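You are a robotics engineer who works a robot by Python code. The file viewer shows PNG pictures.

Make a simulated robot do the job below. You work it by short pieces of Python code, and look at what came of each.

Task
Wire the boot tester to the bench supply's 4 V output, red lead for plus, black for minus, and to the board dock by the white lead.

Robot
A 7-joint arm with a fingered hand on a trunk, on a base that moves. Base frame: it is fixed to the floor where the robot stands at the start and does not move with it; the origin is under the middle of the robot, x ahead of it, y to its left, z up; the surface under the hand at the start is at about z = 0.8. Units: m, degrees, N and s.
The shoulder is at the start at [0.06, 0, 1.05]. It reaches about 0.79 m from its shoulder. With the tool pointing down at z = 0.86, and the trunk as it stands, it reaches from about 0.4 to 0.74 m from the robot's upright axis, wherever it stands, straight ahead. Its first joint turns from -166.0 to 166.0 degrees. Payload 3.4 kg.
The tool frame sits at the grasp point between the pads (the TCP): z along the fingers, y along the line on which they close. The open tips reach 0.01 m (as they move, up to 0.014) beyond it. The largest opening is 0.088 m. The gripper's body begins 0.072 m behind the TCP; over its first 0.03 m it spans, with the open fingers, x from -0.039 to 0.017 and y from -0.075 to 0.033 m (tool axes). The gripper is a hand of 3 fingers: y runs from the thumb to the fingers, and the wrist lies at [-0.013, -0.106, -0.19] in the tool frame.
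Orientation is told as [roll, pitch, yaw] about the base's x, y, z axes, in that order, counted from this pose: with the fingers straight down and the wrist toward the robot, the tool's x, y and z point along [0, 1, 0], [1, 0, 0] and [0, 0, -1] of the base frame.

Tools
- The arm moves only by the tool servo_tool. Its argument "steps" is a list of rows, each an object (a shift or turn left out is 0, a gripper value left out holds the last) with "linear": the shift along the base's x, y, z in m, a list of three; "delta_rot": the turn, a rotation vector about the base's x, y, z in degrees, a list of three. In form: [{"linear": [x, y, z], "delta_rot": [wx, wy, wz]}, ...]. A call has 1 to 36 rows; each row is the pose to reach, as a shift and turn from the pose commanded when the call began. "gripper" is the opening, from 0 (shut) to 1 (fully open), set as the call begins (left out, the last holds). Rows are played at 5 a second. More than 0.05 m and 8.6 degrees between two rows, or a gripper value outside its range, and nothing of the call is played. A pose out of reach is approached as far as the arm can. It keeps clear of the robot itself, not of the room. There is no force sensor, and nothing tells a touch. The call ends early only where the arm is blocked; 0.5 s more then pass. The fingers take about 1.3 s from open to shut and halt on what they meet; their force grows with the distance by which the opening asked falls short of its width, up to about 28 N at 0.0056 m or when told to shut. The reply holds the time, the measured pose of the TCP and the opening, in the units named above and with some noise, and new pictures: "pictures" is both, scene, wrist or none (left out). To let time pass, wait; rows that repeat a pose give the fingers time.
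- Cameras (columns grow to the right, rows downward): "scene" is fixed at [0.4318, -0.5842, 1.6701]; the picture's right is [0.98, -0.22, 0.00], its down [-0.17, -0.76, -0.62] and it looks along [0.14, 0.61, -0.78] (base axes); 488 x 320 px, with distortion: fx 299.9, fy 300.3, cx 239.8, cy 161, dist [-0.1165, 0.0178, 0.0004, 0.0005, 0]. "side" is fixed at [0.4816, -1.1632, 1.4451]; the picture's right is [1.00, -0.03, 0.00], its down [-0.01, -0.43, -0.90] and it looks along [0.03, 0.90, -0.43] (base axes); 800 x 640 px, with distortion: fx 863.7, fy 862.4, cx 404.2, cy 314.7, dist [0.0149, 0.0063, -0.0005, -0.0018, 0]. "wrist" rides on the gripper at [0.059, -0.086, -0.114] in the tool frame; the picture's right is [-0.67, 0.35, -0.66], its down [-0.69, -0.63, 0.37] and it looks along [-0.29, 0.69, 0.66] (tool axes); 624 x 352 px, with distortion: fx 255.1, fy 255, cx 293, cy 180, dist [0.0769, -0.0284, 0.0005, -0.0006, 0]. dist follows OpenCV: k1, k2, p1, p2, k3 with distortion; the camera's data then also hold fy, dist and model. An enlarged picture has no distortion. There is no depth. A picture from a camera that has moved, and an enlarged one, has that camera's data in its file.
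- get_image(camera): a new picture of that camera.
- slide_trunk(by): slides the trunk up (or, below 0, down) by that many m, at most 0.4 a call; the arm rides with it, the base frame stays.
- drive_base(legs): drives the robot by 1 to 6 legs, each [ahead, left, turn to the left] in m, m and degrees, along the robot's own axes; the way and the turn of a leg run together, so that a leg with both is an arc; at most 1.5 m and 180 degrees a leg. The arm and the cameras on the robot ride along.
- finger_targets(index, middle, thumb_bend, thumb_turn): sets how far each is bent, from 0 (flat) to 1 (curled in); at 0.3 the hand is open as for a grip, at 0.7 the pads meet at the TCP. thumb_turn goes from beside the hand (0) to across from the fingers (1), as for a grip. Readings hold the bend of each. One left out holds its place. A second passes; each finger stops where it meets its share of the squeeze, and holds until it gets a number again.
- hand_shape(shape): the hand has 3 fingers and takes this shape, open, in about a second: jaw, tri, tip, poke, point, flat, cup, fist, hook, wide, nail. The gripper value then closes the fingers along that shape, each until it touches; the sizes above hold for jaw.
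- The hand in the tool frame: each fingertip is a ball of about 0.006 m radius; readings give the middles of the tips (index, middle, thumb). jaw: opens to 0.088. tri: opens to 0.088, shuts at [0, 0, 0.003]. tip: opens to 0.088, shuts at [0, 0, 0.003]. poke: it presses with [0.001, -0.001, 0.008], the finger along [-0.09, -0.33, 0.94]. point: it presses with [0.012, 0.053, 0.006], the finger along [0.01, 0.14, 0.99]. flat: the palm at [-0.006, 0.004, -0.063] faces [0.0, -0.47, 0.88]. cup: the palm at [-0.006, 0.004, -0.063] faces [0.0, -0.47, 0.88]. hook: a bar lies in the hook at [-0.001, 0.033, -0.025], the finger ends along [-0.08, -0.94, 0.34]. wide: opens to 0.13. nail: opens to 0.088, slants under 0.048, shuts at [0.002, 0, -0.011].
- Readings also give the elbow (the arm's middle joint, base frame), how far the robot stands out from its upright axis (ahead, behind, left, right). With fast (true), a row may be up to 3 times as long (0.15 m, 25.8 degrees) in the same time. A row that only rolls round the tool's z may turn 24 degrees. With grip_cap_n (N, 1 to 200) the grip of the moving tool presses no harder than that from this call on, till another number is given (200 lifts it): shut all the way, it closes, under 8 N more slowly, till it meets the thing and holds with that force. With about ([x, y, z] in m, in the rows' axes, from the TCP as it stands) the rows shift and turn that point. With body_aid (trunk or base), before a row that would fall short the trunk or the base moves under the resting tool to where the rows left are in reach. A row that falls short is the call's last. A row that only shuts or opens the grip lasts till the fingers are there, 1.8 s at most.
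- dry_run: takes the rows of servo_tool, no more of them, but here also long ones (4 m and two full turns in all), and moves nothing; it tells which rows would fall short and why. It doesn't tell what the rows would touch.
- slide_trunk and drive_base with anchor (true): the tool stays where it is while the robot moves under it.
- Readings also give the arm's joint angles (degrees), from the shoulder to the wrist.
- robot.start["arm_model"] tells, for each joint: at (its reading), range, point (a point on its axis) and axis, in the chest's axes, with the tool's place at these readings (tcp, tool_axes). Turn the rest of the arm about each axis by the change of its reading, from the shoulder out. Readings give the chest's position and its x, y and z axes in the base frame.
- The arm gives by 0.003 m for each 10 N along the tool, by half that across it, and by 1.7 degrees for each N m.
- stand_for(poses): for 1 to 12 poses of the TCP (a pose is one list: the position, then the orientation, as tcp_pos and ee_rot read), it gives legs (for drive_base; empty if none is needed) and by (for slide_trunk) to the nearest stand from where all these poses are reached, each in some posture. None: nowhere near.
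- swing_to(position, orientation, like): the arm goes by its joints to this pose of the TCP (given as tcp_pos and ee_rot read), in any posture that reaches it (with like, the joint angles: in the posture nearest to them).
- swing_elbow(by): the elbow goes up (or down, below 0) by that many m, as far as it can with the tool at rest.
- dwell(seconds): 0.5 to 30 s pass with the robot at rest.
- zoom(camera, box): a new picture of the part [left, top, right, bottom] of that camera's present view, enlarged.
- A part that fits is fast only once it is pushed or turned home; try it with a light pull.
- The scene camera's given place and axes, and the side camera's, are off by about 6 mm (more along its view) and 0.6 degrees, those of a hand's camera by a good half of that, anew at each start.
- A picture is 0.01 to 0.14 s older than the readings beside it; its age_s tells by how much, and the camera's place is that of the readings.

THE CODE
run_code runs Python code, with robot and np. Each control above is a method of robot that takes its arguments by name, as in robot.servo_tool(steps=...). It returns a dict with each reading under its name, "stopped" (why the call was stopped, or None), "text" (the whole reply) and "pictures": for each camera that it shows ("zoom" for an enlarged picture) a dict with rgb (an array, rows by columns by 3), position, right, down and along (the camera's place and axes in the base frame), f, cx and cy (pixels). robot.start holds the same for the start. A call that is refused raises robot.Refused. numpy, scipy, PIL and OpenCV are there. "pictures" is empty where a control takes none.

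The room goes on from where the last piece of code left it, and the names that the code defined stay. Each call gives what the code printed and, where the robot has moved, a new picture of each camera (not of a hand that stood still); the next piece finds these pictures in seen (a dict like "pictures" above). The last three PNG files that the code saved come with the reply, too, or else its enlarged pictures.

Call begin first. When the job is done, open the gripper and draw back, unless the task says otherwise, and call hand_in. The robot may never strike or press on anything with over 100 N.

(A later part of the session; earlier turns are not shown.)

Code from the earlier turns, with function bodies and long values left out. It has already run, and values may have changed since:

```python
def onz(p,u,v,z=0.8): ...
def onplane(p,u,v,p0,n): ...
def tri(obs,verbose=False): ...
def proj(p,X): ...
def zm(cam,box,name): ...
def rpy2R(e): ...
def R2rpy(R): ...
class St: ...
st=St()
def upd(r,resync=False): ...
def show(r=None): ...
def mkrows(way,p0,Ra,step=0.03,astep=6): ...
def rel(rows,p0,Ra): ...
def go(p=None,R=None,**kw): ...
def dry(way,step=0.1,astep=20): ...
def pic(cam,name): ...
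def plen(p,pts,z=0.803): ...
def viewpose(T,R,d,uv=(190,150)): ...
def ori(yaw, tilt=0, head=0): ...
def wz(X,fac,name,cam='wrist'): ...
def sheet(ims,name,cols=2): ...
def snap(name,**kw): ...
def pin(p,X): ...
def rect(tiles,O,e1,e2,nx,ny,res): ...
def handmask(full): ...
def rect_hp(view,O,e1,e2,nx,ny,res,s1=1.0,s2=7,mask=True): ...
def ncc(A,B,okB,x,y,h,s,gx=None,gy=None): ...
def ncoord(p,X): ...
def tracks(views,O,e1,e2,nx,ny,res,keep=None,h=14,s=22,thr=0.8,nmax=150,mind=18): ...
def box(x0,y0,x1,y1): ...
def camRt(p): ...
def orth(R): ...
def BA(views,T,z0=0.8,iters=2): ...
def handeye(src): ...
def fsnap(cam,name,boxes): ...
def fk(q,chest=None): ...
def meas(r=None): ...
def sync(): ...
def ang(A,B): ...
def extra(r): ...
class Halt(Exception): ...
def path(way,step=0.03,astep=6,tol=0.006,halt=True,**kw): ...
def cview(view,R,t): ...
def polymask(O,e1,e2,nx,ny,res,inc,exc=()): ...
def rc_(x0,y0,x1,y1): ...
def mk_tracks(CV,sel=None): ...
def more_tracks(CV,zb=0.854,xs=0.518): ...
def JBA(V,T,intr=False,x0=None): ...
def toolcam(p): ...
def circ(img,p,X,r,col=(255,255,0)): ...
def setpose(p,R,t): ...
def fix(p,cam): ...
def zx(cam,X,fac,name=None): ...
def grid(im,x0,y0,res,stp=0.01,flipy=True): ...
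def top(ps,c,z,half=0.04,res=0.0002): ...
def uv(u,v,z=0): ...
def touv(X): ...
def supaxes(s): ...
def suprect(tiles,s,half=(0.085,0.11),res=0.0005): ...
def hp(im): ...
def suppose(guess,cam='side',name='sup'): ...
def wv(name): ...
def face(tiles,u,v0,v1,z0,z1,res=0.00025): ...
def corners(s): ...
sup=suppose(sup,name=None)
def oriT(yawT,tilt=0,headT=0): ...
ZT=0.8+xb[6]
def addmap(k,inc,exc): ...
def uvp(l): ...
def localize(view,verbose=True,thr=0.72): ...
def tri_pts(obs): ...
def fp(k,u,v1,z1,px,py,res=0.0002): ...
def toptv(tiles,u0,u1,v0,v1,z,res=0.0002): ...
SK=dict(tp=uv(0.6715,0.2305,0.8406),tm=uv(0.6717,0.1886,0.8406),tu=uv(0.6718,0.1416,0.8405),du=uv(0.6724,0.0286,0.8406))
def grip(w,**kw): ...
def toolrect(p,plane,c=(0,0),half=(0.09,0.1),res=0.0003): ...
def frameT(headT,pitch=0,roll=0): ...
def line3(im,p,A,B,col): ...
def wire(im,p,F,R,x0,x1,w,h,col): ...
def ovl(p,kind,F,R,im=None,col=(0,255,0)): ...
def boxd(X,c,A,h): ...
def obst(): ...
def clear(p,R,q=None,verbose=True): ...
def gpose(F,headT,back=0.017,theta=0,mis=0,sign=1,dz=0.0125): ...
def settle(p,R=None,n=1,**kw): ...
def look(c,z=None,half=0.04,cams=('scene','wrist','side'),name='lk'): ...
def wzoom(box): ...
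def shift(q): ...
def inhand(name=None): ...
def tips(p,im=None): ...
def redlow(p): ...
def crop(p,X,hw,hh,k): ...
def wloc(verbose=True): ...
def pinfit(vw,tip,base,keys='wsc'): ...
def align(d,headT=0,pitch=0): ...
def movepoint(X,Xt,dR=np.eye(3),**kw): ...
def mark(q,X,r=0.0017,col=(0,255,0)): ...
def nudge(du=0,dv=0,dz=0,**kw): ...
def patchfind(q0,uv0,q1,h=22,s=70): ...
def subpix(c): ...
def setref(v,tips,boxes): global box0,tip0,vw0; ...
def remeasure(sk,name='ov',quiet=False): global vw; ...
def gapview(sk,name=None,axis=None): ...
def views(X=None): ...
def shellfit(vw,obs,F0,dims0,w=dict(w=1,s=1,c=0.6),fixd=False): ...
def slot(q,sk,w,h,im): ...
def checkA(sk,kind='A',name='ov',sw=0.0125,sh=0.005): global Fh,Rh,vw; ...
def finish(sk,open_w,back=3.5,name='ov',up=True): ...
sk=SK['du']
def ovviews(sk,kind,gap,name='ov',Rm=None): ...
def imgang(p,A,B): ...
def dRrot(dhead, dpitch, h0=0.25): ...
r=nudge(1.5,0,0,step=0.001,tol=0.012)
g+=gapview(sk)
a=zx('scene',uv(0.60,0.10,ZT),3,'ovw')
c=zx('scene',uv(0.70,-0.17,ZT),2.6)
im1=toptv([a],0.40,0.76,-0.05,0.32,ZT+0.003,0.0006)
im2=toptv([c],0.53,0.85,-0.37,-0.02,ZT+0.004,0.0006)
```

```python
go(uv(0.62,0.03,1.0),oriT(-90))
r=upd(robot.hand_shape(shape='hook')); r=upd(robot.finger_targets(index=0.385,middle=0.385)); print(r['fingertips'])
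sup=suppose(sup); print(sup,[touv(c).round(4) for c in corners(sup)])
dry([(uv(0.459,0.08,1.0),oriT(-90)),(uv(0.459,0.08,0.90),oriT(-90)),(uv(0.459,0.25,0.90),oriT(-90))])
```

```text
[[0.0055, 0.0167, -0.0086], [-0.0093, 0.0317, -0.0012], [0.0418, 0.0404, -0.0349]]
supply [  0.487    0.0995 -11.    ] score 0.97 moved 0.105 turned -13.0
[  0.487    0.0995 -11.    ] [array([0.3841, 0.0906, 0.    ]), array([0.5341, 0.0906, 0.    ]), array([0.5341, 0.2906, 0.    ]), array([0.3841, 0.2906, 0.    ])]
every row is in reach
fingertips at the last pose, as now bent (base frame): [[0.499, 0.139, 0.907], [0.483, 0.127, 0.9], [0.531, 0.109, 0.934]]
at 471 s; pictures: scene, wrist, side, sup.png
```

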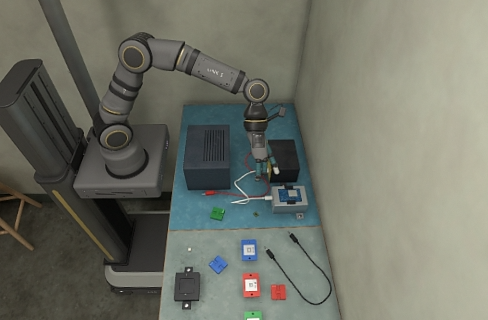

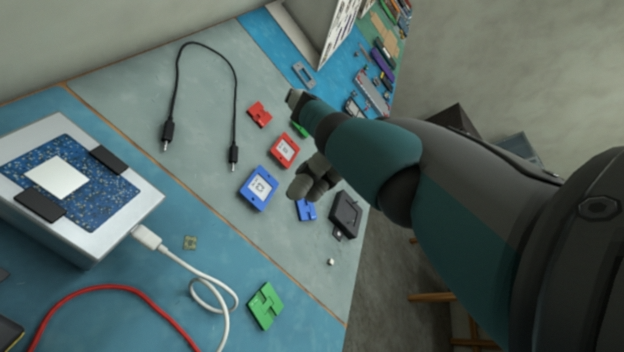

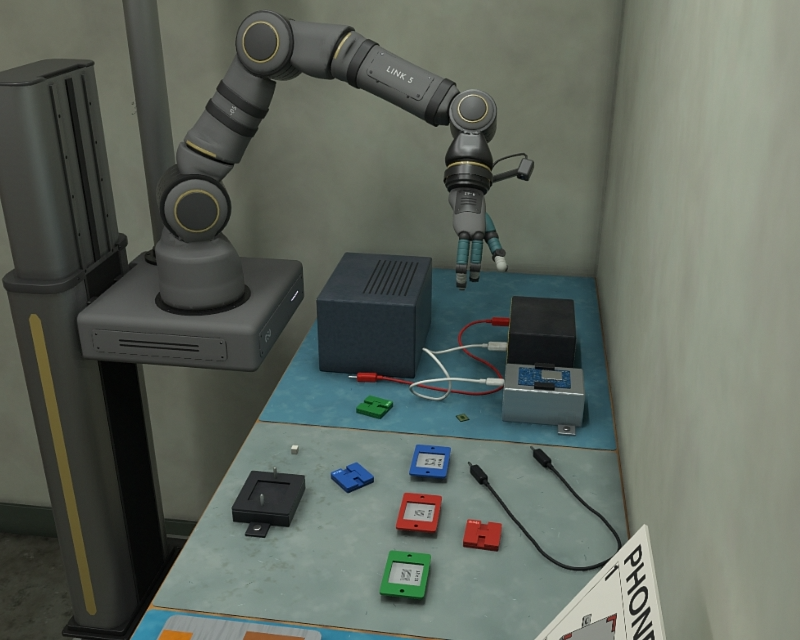

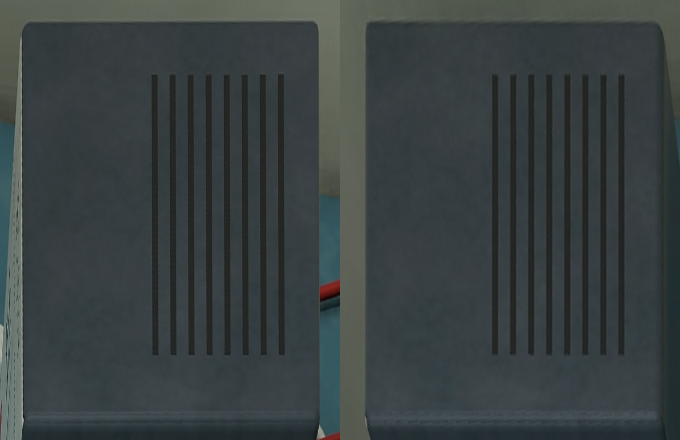

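```python
r=upd(robot.dwell(seconds=1.5)); print(r['fingertips']); print(r['text'])
```

```text
[[0.0047, 0.0212, -0.0034], [-0.0082, 0.0411, 0.0029], [0.0418, 0.0404, -0.0349]]
time_s: 472.2
tcp_pos: [0.6138, -0.0889, 0.9998]
ee_rot: [0.0, 0.2, -101.0]
gripper_width: 0.0368
shape: fingers
bend: [0.62, 0.38, 0.74, 0.14]
fingertips: [[0.0047, 0.0212, -0.0034], [-0.0082, 0.0411, 0.0029], [0.0418, 0.0404, -0.0349]]
joint angles: [-26.7, 24.8, -37.9, 91.6, -23.8, 64.9, 91.9]
elbow: [0.3439, 0.136, 1.27]
trunk travel left (down, up): [-0.517, 0.073]
robot x, y, heading: [0.1556, 0.1362, -10.9]
stands out: [0.574, 0.269, 0.271, 0.262]
chest position: [0.151, 0.1322, 1.0441]
chest axes: [[0.982, -0.1889, 0.0002], [0.1889, 0.982, -0.0006], [0.0, 0.0006, 1.0]]
at 472 s; pictures: scene, wrist, side
```

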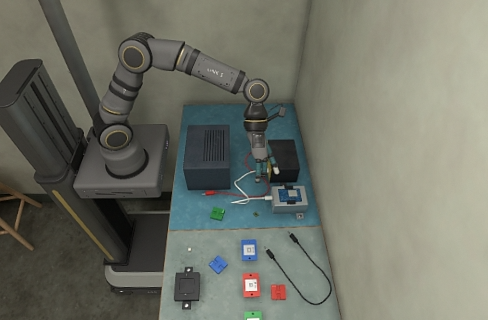

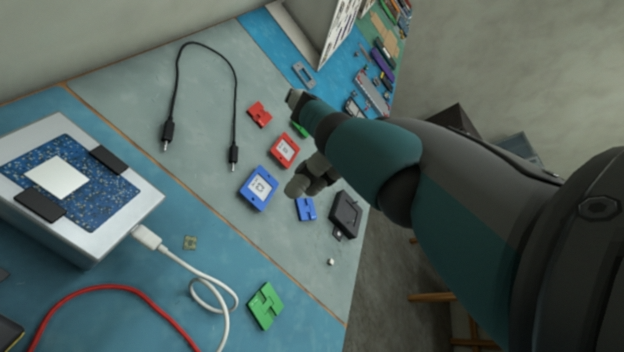

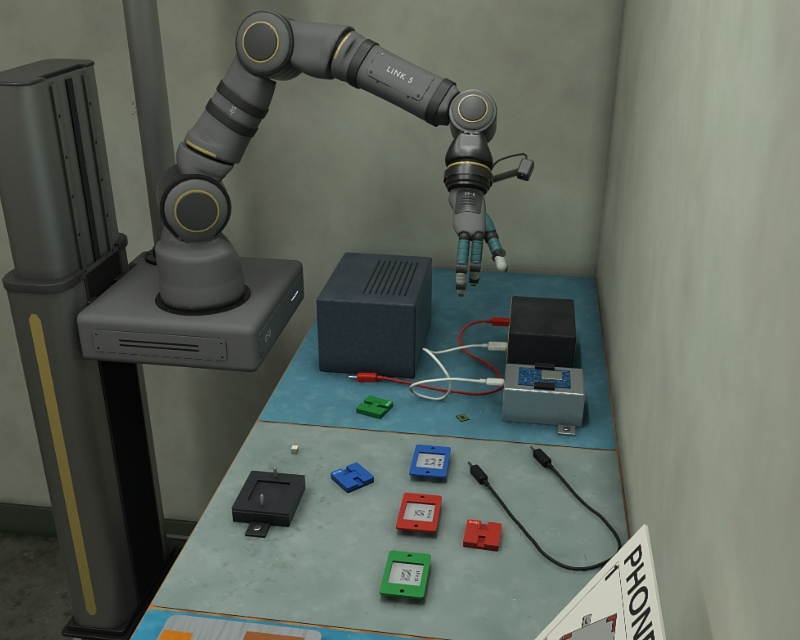

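```python
r=robot.servo_tool(steps=[dict(linear=[0,0,0])],grip_cap_n=200)
r=upd(robot.hand_shape(shape='hook')); r=upd(robot.dwell(seconds=1.0)); print(r['fingertips'])
r=upd(robot.finger_targets(index=0.385,middle=0.385)); r=upd(robot.dwell(seconds=1.0)); print(r['fingertips'],r.get('bend'))
```

```text
[[0.0057, 0.0284, -0.0134], [-0.0079, 0.0312, -0.0089], [0.0408, 0.0402, -0.0345]]
[[0.0056, 0.0406, 0.0031], [-0.0092, 0.0412, 0.0025], [0.0411, 0.0406, -0.0342]] [0.39, 0.38, 0.78, 0.22]
at 477 s; pictures: scene, wrist, side
```

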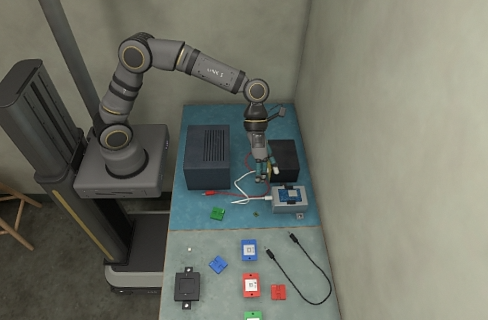

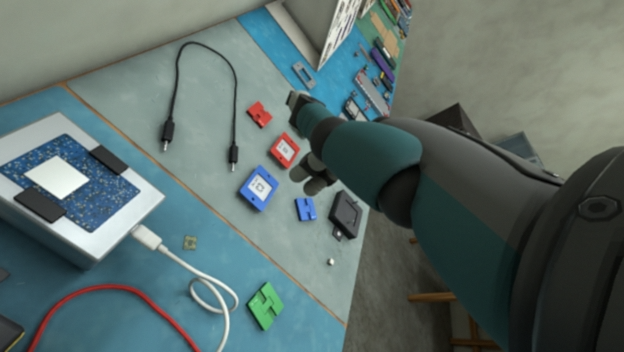

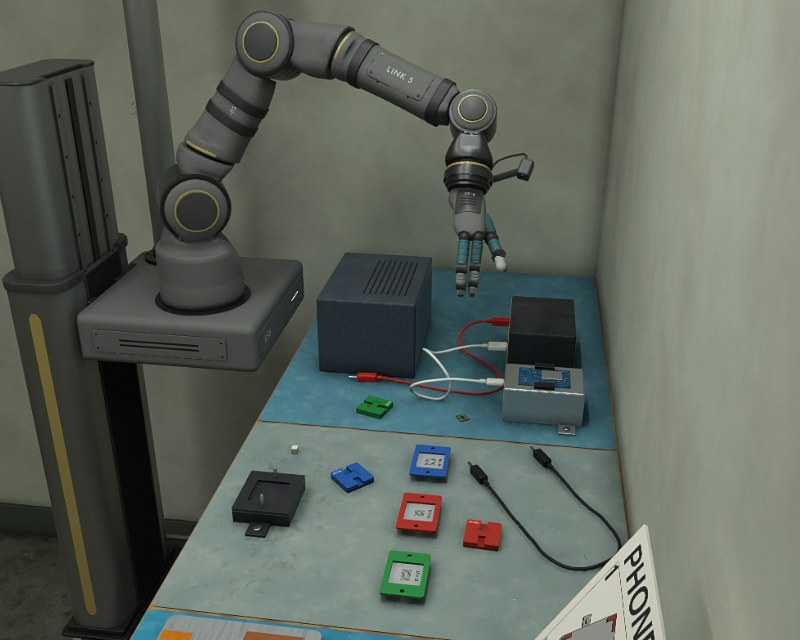

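```python
R=oriT(-90)
path([(uv(0.461,0.110,0.99),R),(uv(0.461,0.110,0.93),R)],step=0.025)
go(uv(0.461,0.110,0.904),step=0.008)
go(uv(0.461,0.128,0.904),step=0.004,tol=0.012); print(touv(meas()[0]))
go(uv(0.461,0.172,0.904),step=0.005,tol=0.015); r=upd(robot.dwell(seconds=0.5)); print(touv(meas()[0]),r['fingertips'])
sup=suppose([*uv(0.459,0.228,0)[:2],-11]); print(touv([*sup[:2],0]))
```

```text
[0.4584 0.1275 0.904 ]
[0.4591 0.1606 0.9052] [[0.0049, 0.0485, 0.0017], [-0.0098, 0.0441, 0.0032], [0.0411, 0.0406, -0.0342]]
supply [  0.5071   0.1536 -11.4   ] score 0.49 moved 0.1004 turned -13.4
[0.4685 0.2475 0.    ]
at 486 s; pictures: scene, wrist, side, sup.png
```

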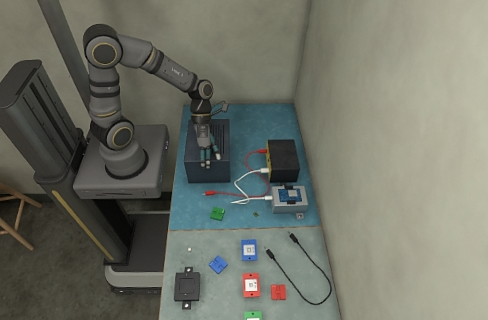

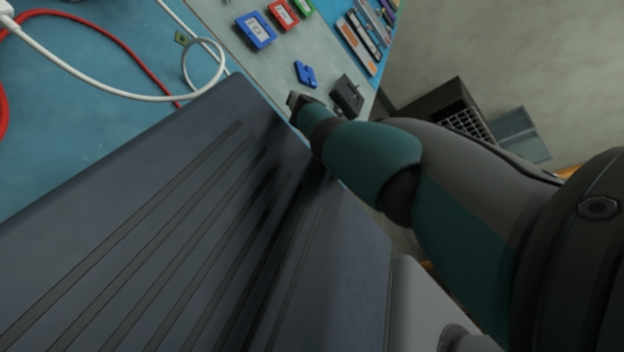

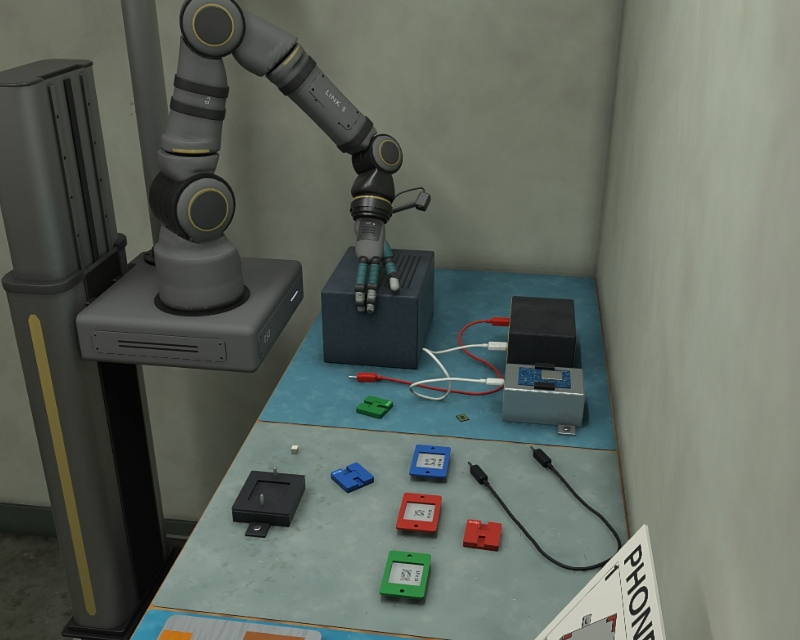

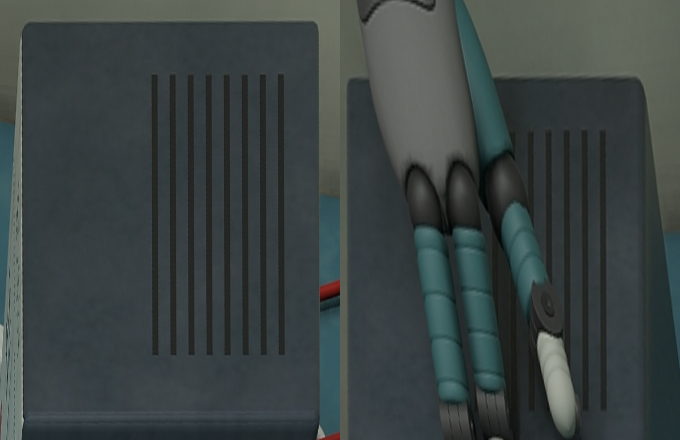

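```python
go(uv(0.461,0.257,0.904),step=0.005,tol=0.016); r=upd(robot.dwell(seconds=0.5)); print(touv(meas()[0]),r['fingertips'])
go(uv(0.461,0.225,0.904),step=0.008,tol=0.016)
path([(uv(0.461,0.22,0.99),R),(uv(0.56,0.06,1.02),R)])
sup=suppose([*uv(0.459,0.304,0)[:2],-11]); print(touv([*sup[:2],0]),[touv(c).round(4) for c in corners(sup)])
```

```text
[0.4598 0.2462 0.9066] [[0.0048, 0.0508, 0.0006], [-0.01, 0.0462, 0.0026], [0.0411, 0.0406, -0.0342]]
supply [  0.5011   0.2095 -12.2   ] score 0.76 moved 0.1423 turned -14.2
[0.4519 0.3012 0.    ] [array([0.3748, 0.2028, 0.    ]), array([0.5248, 0.1997, 0.    ]), array([0.529 , 0.3997, 0.    ]), array([0.379 , 0.4028, 0.    ])]
at 494 s; pictures: scene, wrist, side, sup.png
```

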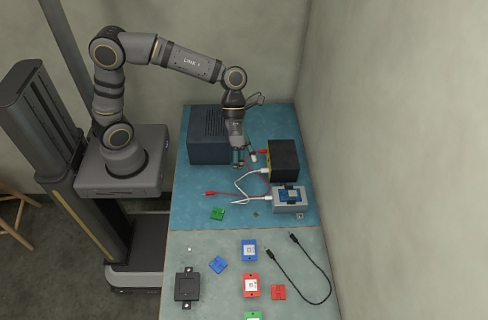

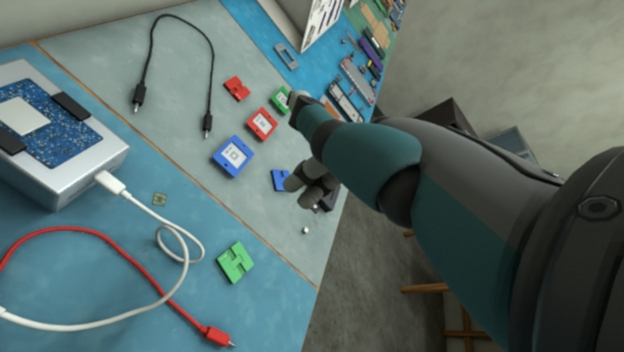

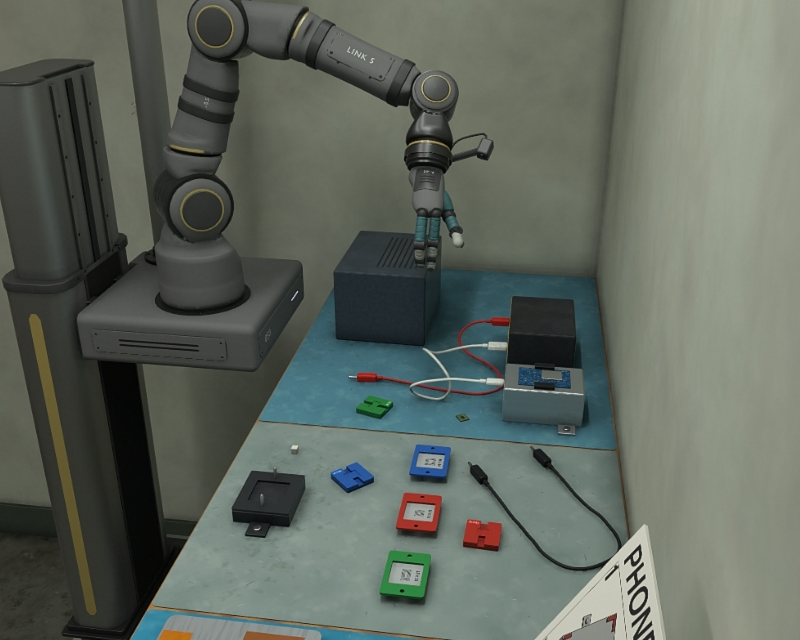

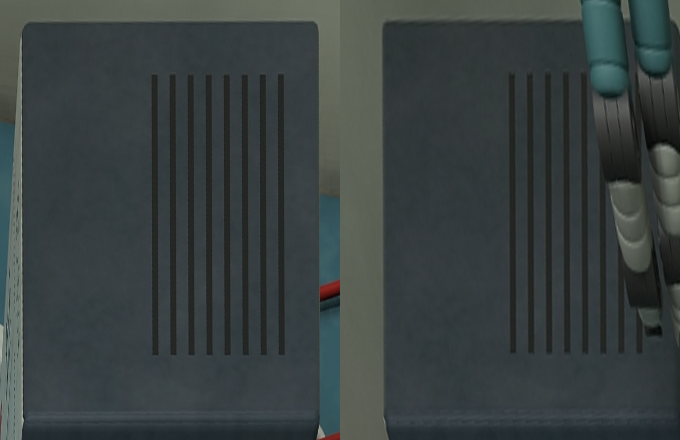

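```python
r=upd(robot.hand_shape(shape='jaw')); r=grip(0.032,grip_cap_n=10); r=upd(robot.dwell(seconds=1.0)); print(r['fingertips'])
VOFF=np.array([0.016,0,0.005])
FB=uv(0.7215,-0.0865,ZT+0.0055); hB=118
pg,Rg=gpose(FB,hB,0.017,4,dz=0.012)
dry([(uv(0.62,-0.02,1.0),oriT(-30)),(pg+[0,0,0.12],Rg),(pg,Rg)])
clear(pg,Rg)
```

```text
[[0.0054, 0.0223, 0.0029], [-0.0095, 0.0215, 0.0025], [0.0002, -0.0221, 0.0016]]
every row is in reach
fingertips at the last pose, as now bent (base frame): [[0.716, -0.229, 0.807], [0.72, -0.242, 0.806], [0.675, -0.246, 0.808]]
clear {'dock': (0.067, 'h0'), 'wallB': (0.054, 'h1')}
at 498 s; pictures: scene, wrist, side
```

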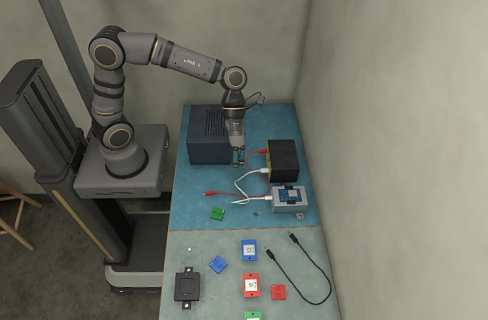

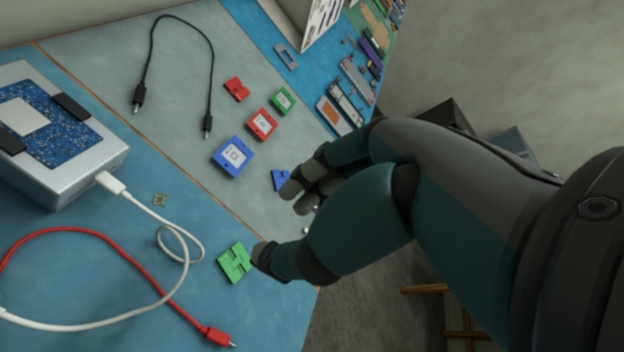

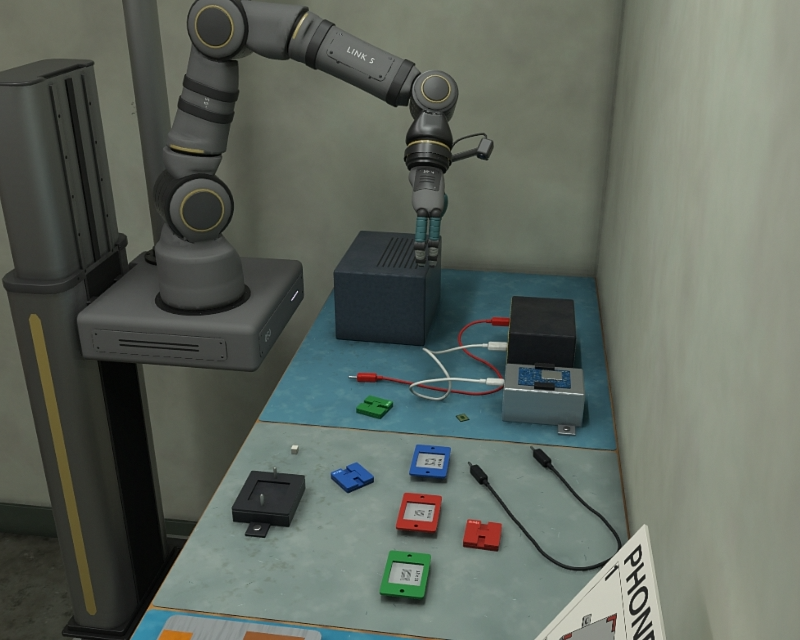

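```python
psB=look((0.728,-0.098),half=0.04,cams=('scene','side'),name='lk0')
path([(uv(0.62,-0.02,1.0),oriT(-30)),(pg+[0,0,0.12],Rg),(pg+[0,0,0.06],Rg)]); r=upd(robot.dwell(seconds=0.5)); show()
ps=look((0.728,-0.098),half=0.04,cams=('wrist',),name='lk1')
sup=suppose([*uv(0.461,0.301,0)[:2],-12],name=None); print(touv([*sup[:2],0]))
```

```text
t 503.9 tcp [0.6985, -0.2405, 0.8703] rot [4.2, 0.2, 16.7] w 0.0326 stopped None 
  q [34.9, 75.9, -3.3, 23.4, 40.0, 70.1, -71.9] elbow [0.3888, -0.0677, 1.0749] trunk [-0.517, 0.073] base [0.1556, 0.1362, -10.9]
supply [ 0.47    0.2505 -0.4   ] score 0.13 moved 0.1938 turned -2.4
[0.4135 0.3356 0.    ]
at 504 s; pictures: scene, wrist, side, lk0.png, lk1.png
```

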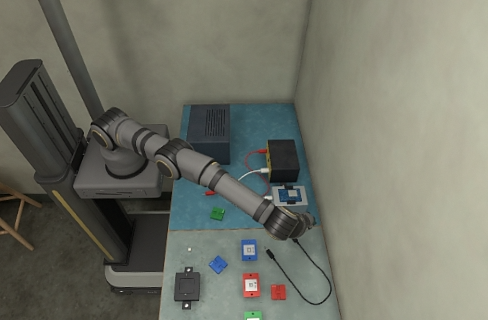

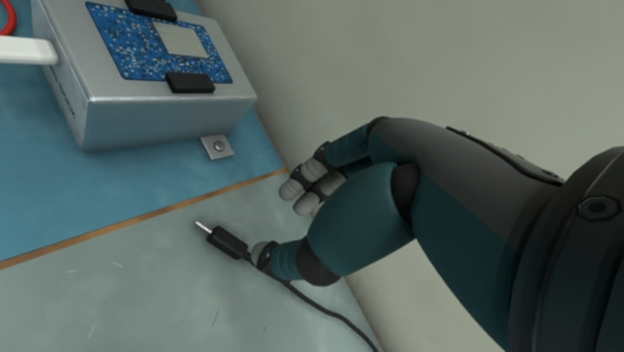

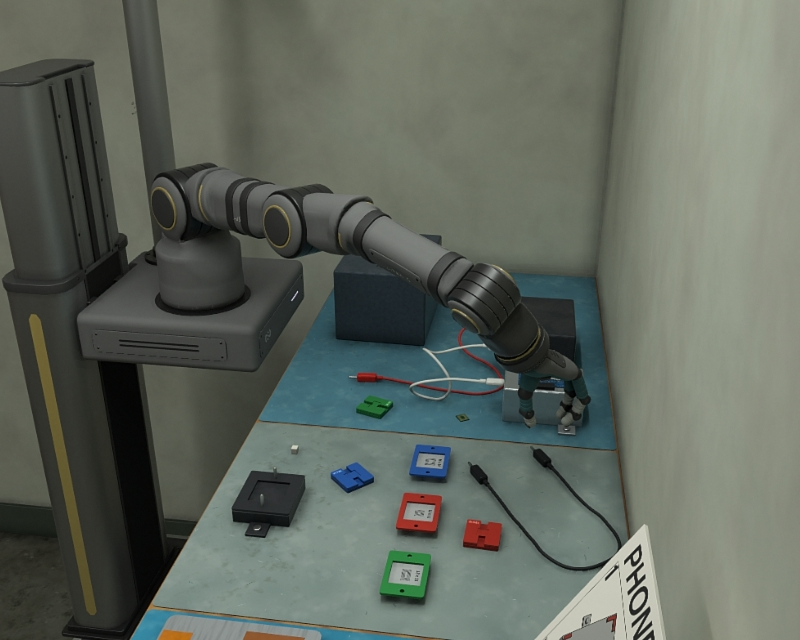

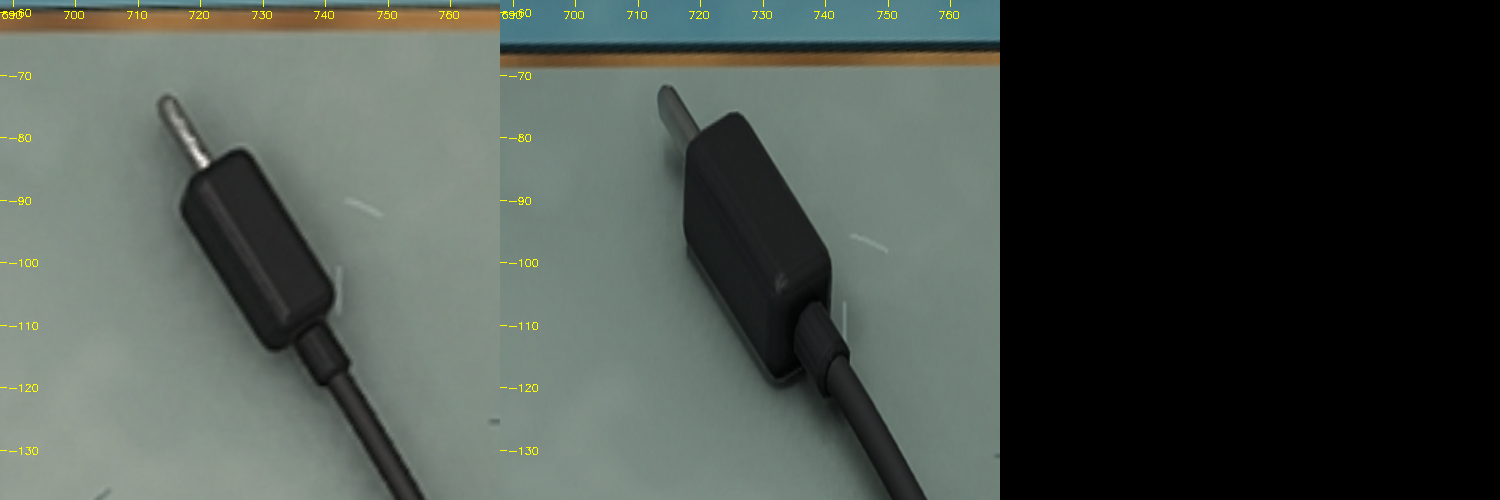

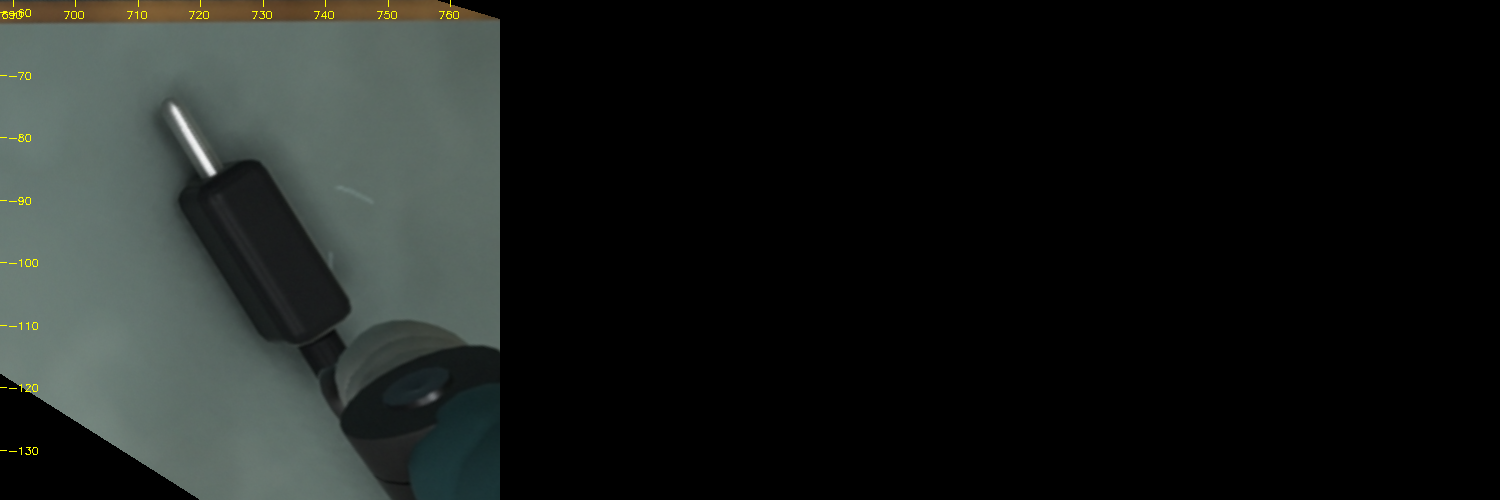

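```python
sup=np.array([*uv(0.461,0.301,0)[:2],-12.2])
FB=uv(0.7221,-0.0857,ZT+0.0055); hB=121.4
pg,Rg=gpose(FB,hB,0.017,4,dz=0.012)
go(pg+[0,0,0.035],Rg,step=0.015); print(settle(pg+[0,0,0.018],Rg,step=0.008)); r=upd(robot.dwell(seconds=0.5))
def gcheck(F,hd,pg,name='ov',kind='ban'):
    X=F-0.012*frameT(hd)[:,0]+[0,0,0.006]
    vw=dict(w=crop(zx('wrist',X,3),X,240,160,1.25),s=crop(zx('side',X,6),X,200,133,1.5),c=crop(zx('scene',X,6),X,90,60,10/3))
    sheet([vw[k]['rgb'] for k in 'wsc']+[tips(vw[k],ovl(vw[k],kind,F,frameT(hd))) for k in 'wsc'],name,cols=3)
    print('tcp-goal',((touv(meas()[0])-touv(pg))*1e3).round(1))
gcheck(FB,hB,pg)
```

```text
NOTE ['out of reach, approached as far as the arm can: row 2 (row 2: the arm is stretched; short by 0.013 m and 2.0 degrees)']
OFF None [ 0.0001 -0.0002  0.01  ] 2.21115940214852
t 504.7 tcp [0.6985, -0.238, 0.8556] rot [3.9, 0.2, 18.2] w 0.0326 stopped None 
  q [35.1, 81.7, -3.2, 15.1, 39.6, 72.8, -71.6] elbow [0.3904, -0.0685, 1.0462] trunk [-0.517, 0.073] base [0.1556, 0.1362, -10.9]
Traceback (most recent call last):
  File "code118", line 4, in <module>
    go(pg+[0,0,0.035],Rg,step=0.015); print(settle(pg+[0,0,0.018],Rg,step=0.008)); r=upd(robot.dwell(seconds=0.5))
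    ~~^^^^^^^^^^^^^^^^^^^^^^^^^^^^^^
  File "code3", line 39, in go
    return path([(st.p if p is None else p,R)],**kw)
  File "code17", line 20, in path
    if halt: raise Halt()
             ^^^^^^^^^^^^
Halt
at 505 s; pictures: scene, wrist, side
```

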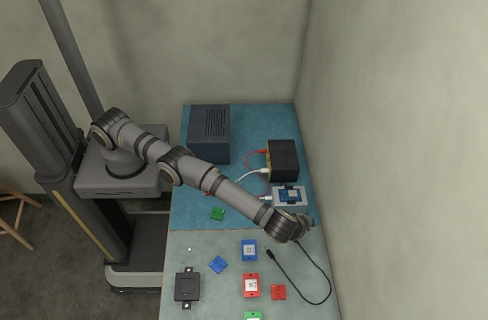

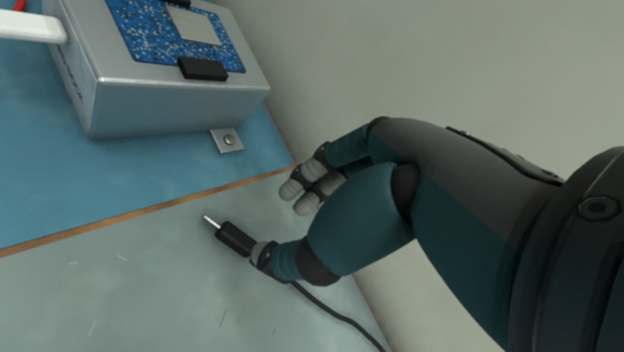

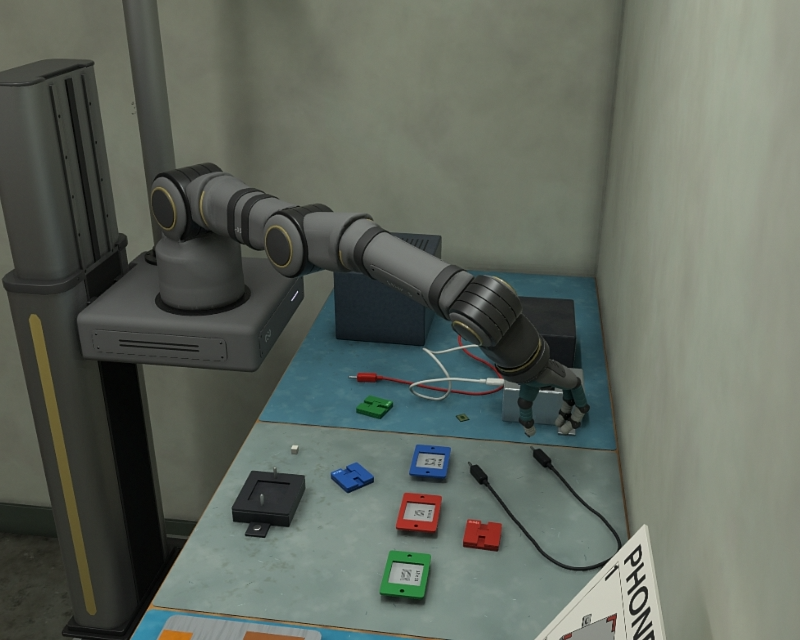

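```python
sync()
go(uv(0.68,-0.06,0.98),Rg,step=0.02)
r=upd(robot.drive_base(legs=[[0,-0.09,0]]),resync=True); print(r['stopped'],extra(r)); show()
print(touv([*r['robot x, y, heading'][:2],0]))
dry([(pg+[0,0,0.12],Rg),(pg,Rg)])
```

```text
None []
t 508.2 tcp [0.6382, -0.2798, 0.983] rot [4.1, -0.3, 20.5] w 0.0326 stopped None 
  q [34.2, 43.7, -1.9, 59.8, 39.8, 68.8, -77.9] elbow [0.3324, -0.1179, 1.2107] trunk [-0.519, 0.071] base [0.1354, 0.0412, -11.1]
[0.1251 0.0663 0.    ]
every row is in reach
fingertips at the last pose, as now bent (base frame): [[0.718, -0.226, 0.808], [0.722, -0.239, 0.808], [0.678, -0.246, 0.809]]
at 508 s; pictures: scene, wrist, side
```

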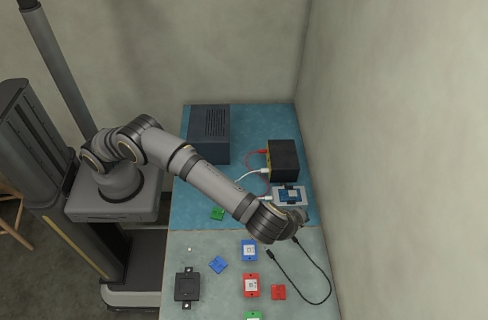

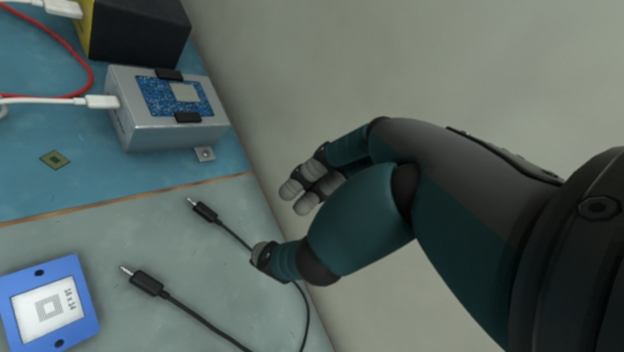

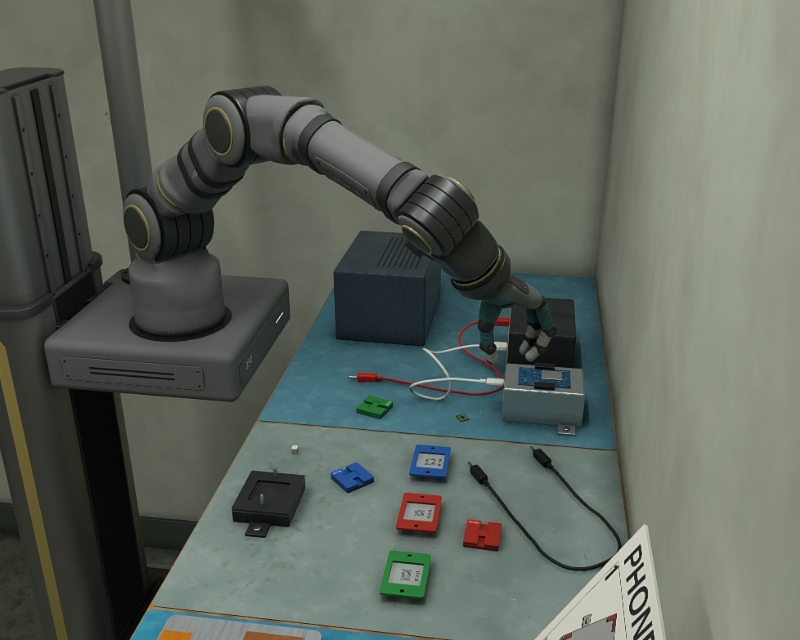

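```python
def gcheck(F,hd,pg,name='ov',kind='ban'):
    X=F-0.012*frameT(hd)[:,0]+[0,0,0.006]
    vw=dict(w=crop(zx('wrist',X,3),X,240,160,1.25),s=crop(zx('side',X,6),X,200,133,1.5),c=crop(zx('scene',X,6),X,90,60,10/3))
    sheet([vw[k]['rgb'] for k in 'wsc']+[tips(vw[k],ovl(vw[k],kind,F,frameT(hd))) for k in 'wsc'],name,cols=3)
    print('tcp-goal',((touv(meas()[0])-touv(pg))*1e3).round(1))
path([(pg+[0,0,0.12],Rg),(pg+[0,0,0.04],Rg)],step=0.02); print(settle(pg+[0,0,0.018],Rg,step=0.008)); r=upd(robot.dwell(seconds=0.5))
gcheck(FB,hB,pg); show()
```

```text
[ 0.0014 -0.0004  0.0009]
tcp-goal [ 1.6  0.5 18.6]
t 512.6 tcp [0.7001, -0.2377, 0.8292] rot [4.1, -0.3, 20.5] w 0.0326 stopped None 
  q [28.8, 61.3, 2.8, 58.7, 41.7, 50.5, -82.5] elbow [0.3829, -0.1269, 1.139] trunk [-0.519, 0.071] base [0.1354, 0.0413, -11.1]
at 513 s; pictures: scene, wrist, side, ov.png
```

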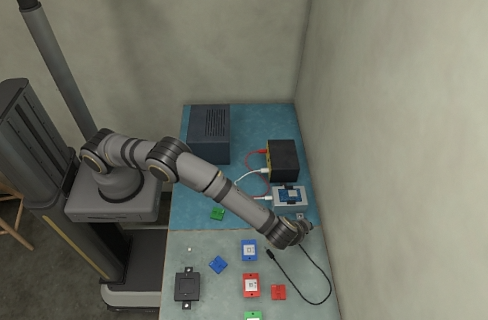

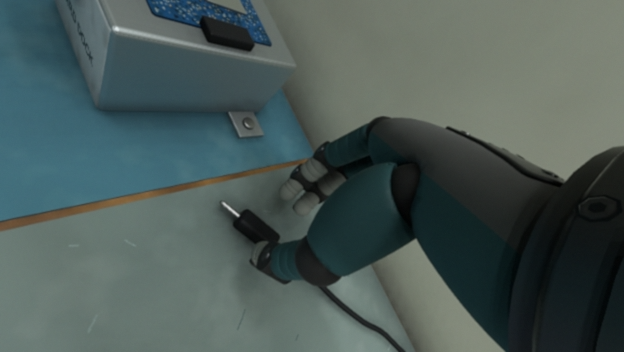

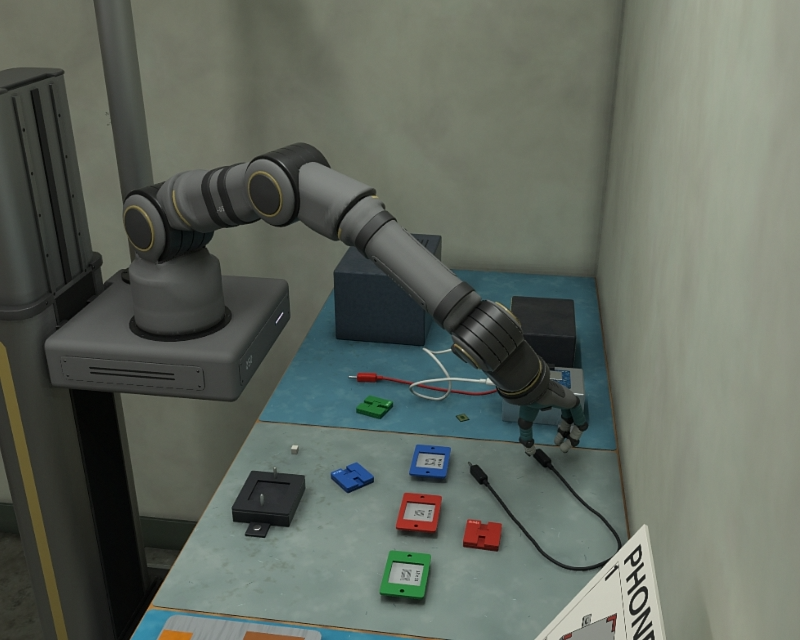

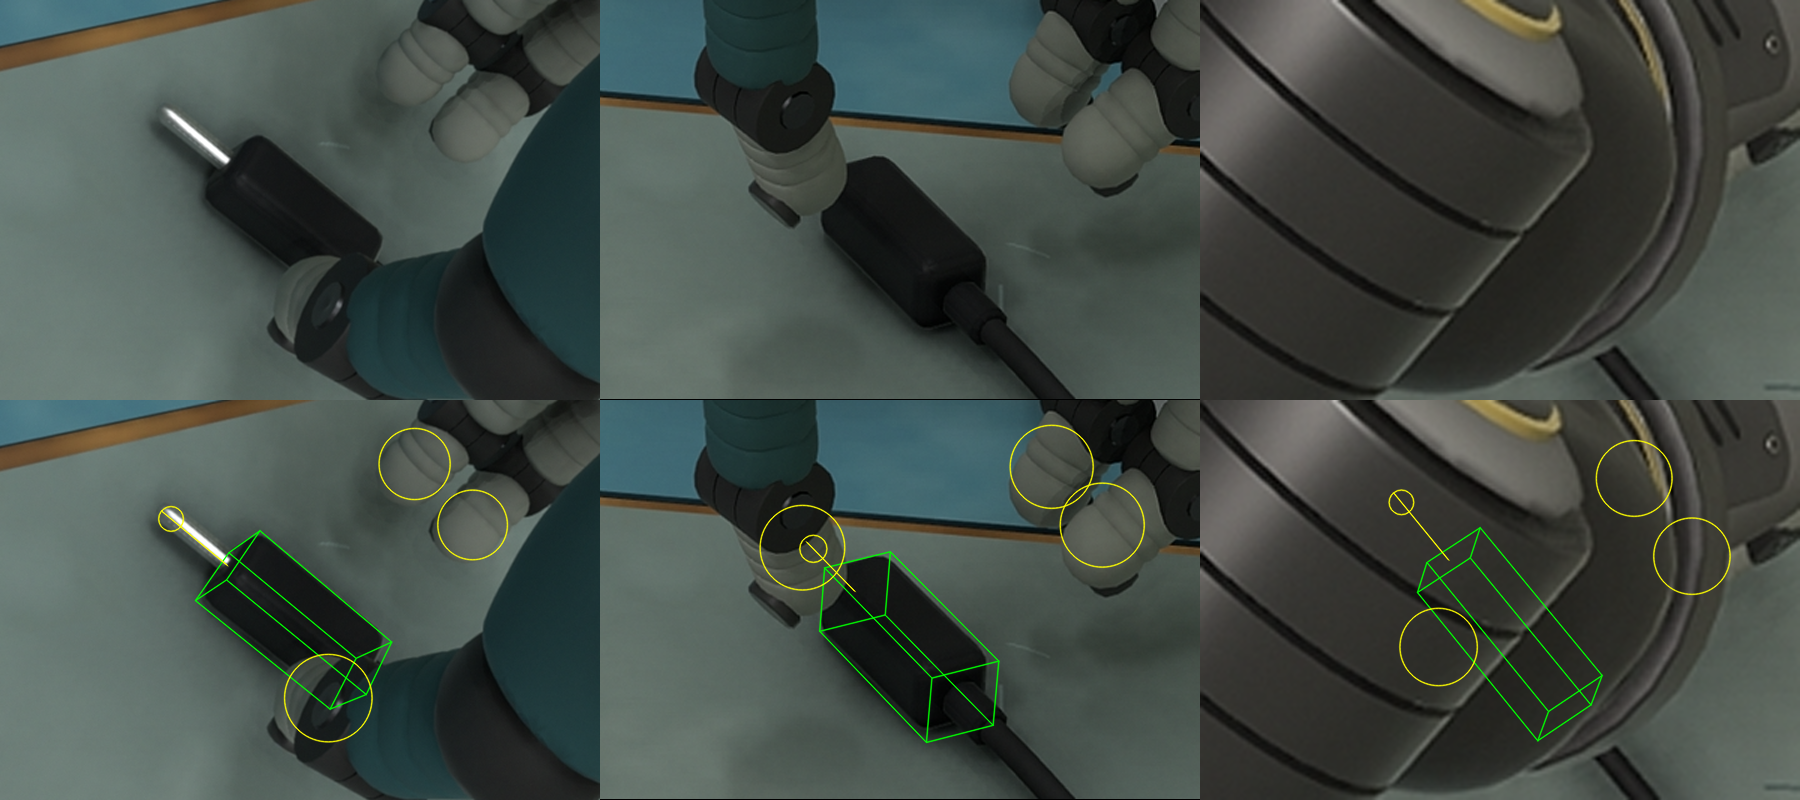

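```python
go(pg+uv(-0.0008,0,0.006),Rg,step=0.006); go(pg+uv(-0.0008,0,0.0004),Rg,step=0.003); r=upd(robot.dwell(seconds=0.5)); print(touv(r['tcp_pos']),touv(pg),r['fingertips'])
r=grip(0.0,grip_cap_n=6); r=upd(robot.dwell(seconds=1.0)); print(r['gripper_width'],r['fingertips'])
gcheck(FB,hB,pg)
```

```text
[ 0.7306 -0.1011  0.811 ] [ 0.731  -0.1002  0.8106] [[0.0054, 0.0223, 0.0029], [-0.0095, 0.0215, 0.0025], [0.0002, -0.0221, 0.0016]]
0.0081 [[0.0044, 0.0081, 0.0034], [-0.0097, 0.0061, 0.0035], [-0.0003, -0.0135, 0.0016]]
tcp-goal [-0.4 -0.8  0.7]
at 518 s; pictures: scene, wrist, side, ov.png
```

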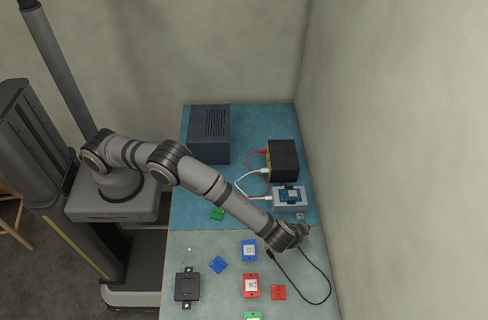

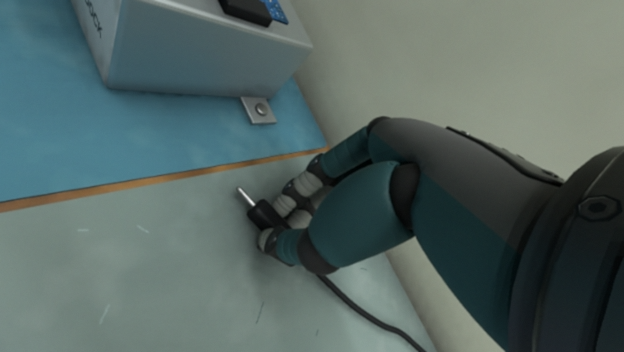

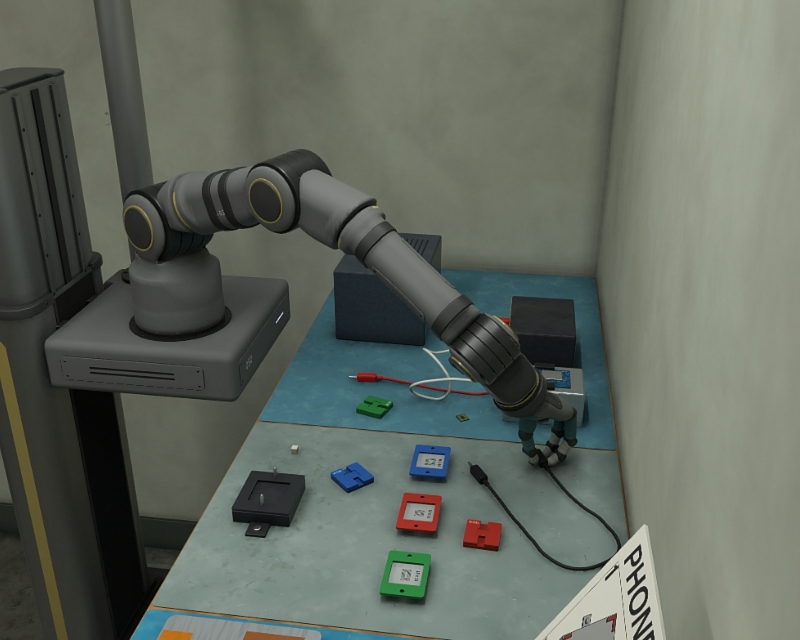

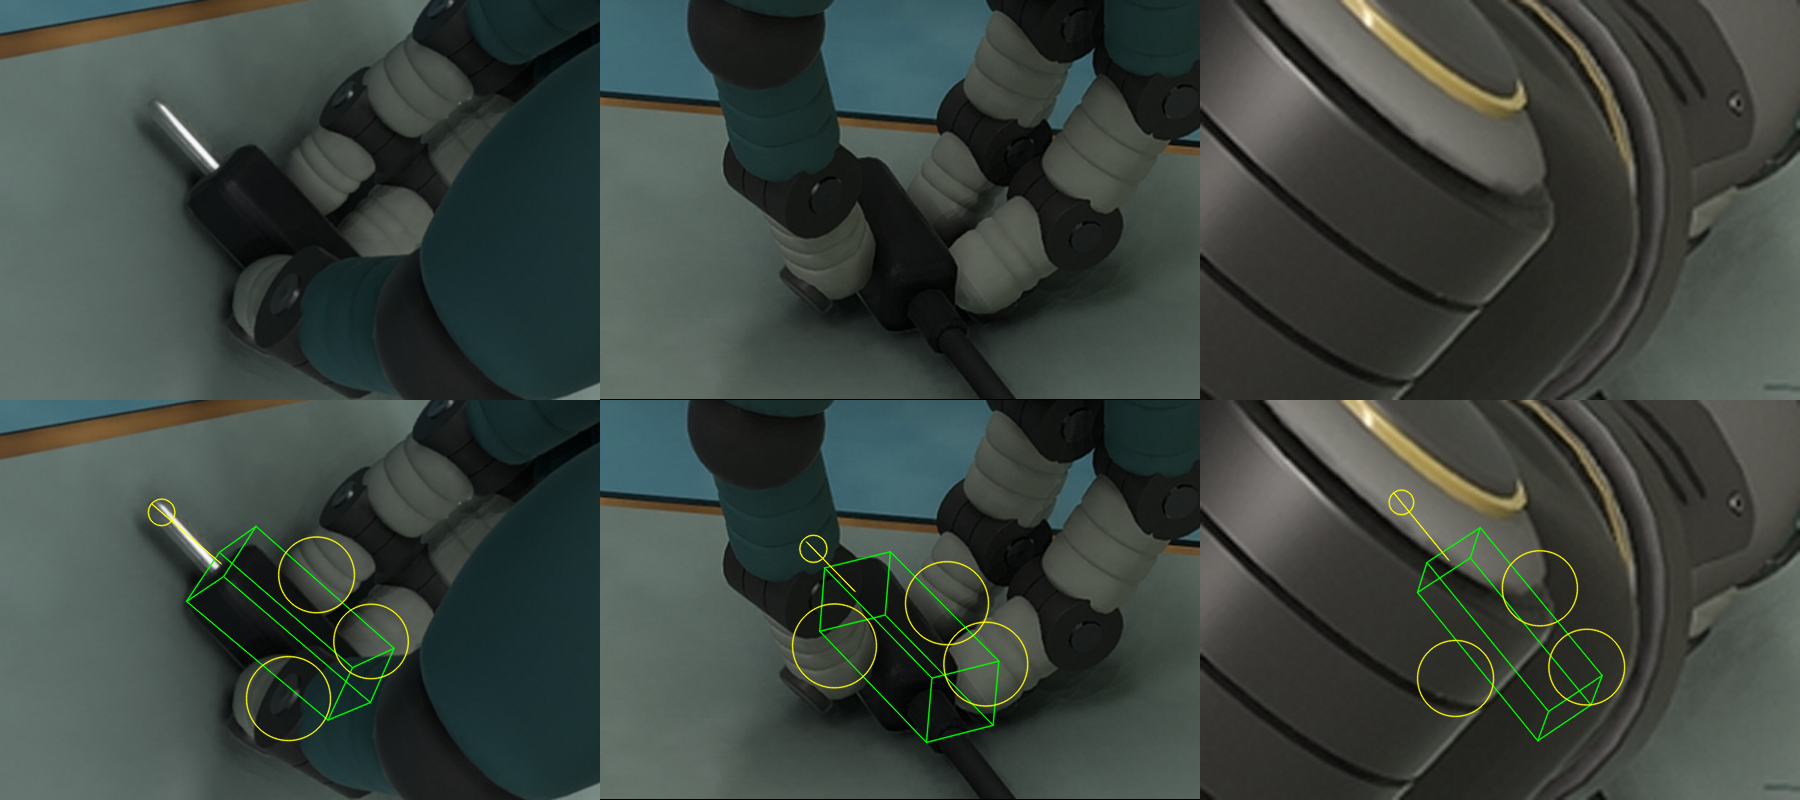

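```python
go(st.p+[0,0,0.012],step=0.004); r=upd(robot.dwell(seconds=0.5)); print(r['gripper_width'],r['fingertips'])
def gv(name=None):
    X=meas()[0]
    out=[crop(zx('wrist',X,3),X,240,160,1.25)['rgb'],crop(zx('side',X,6),X,200,133,1.5)['rgb']]
    if name: sheet(out,name,cols=2)
    return out
g=gv()
r=grip(0.0,grip_cap_n=10); r=upd(robot.dwell(seconds=1.5)); print(r['gripper_width'],r['fingertips'])
g+=gv(); sheet(g,'ov',cols=2)
```

```text
0.0088 [[0.0056, 0.007, 0.0025], [-0.0098, 0.0061, 0.0033], [-0.0003, -0.0135, 0.0016]]
0.008 [[0.0056, 0.007, 0.0025], [-0.0097, 0.006, 0.0023], [-0.0003, -0.0135, 0.0016]]
at 522 s; pictures: scene, wrist, side, ov.png
```

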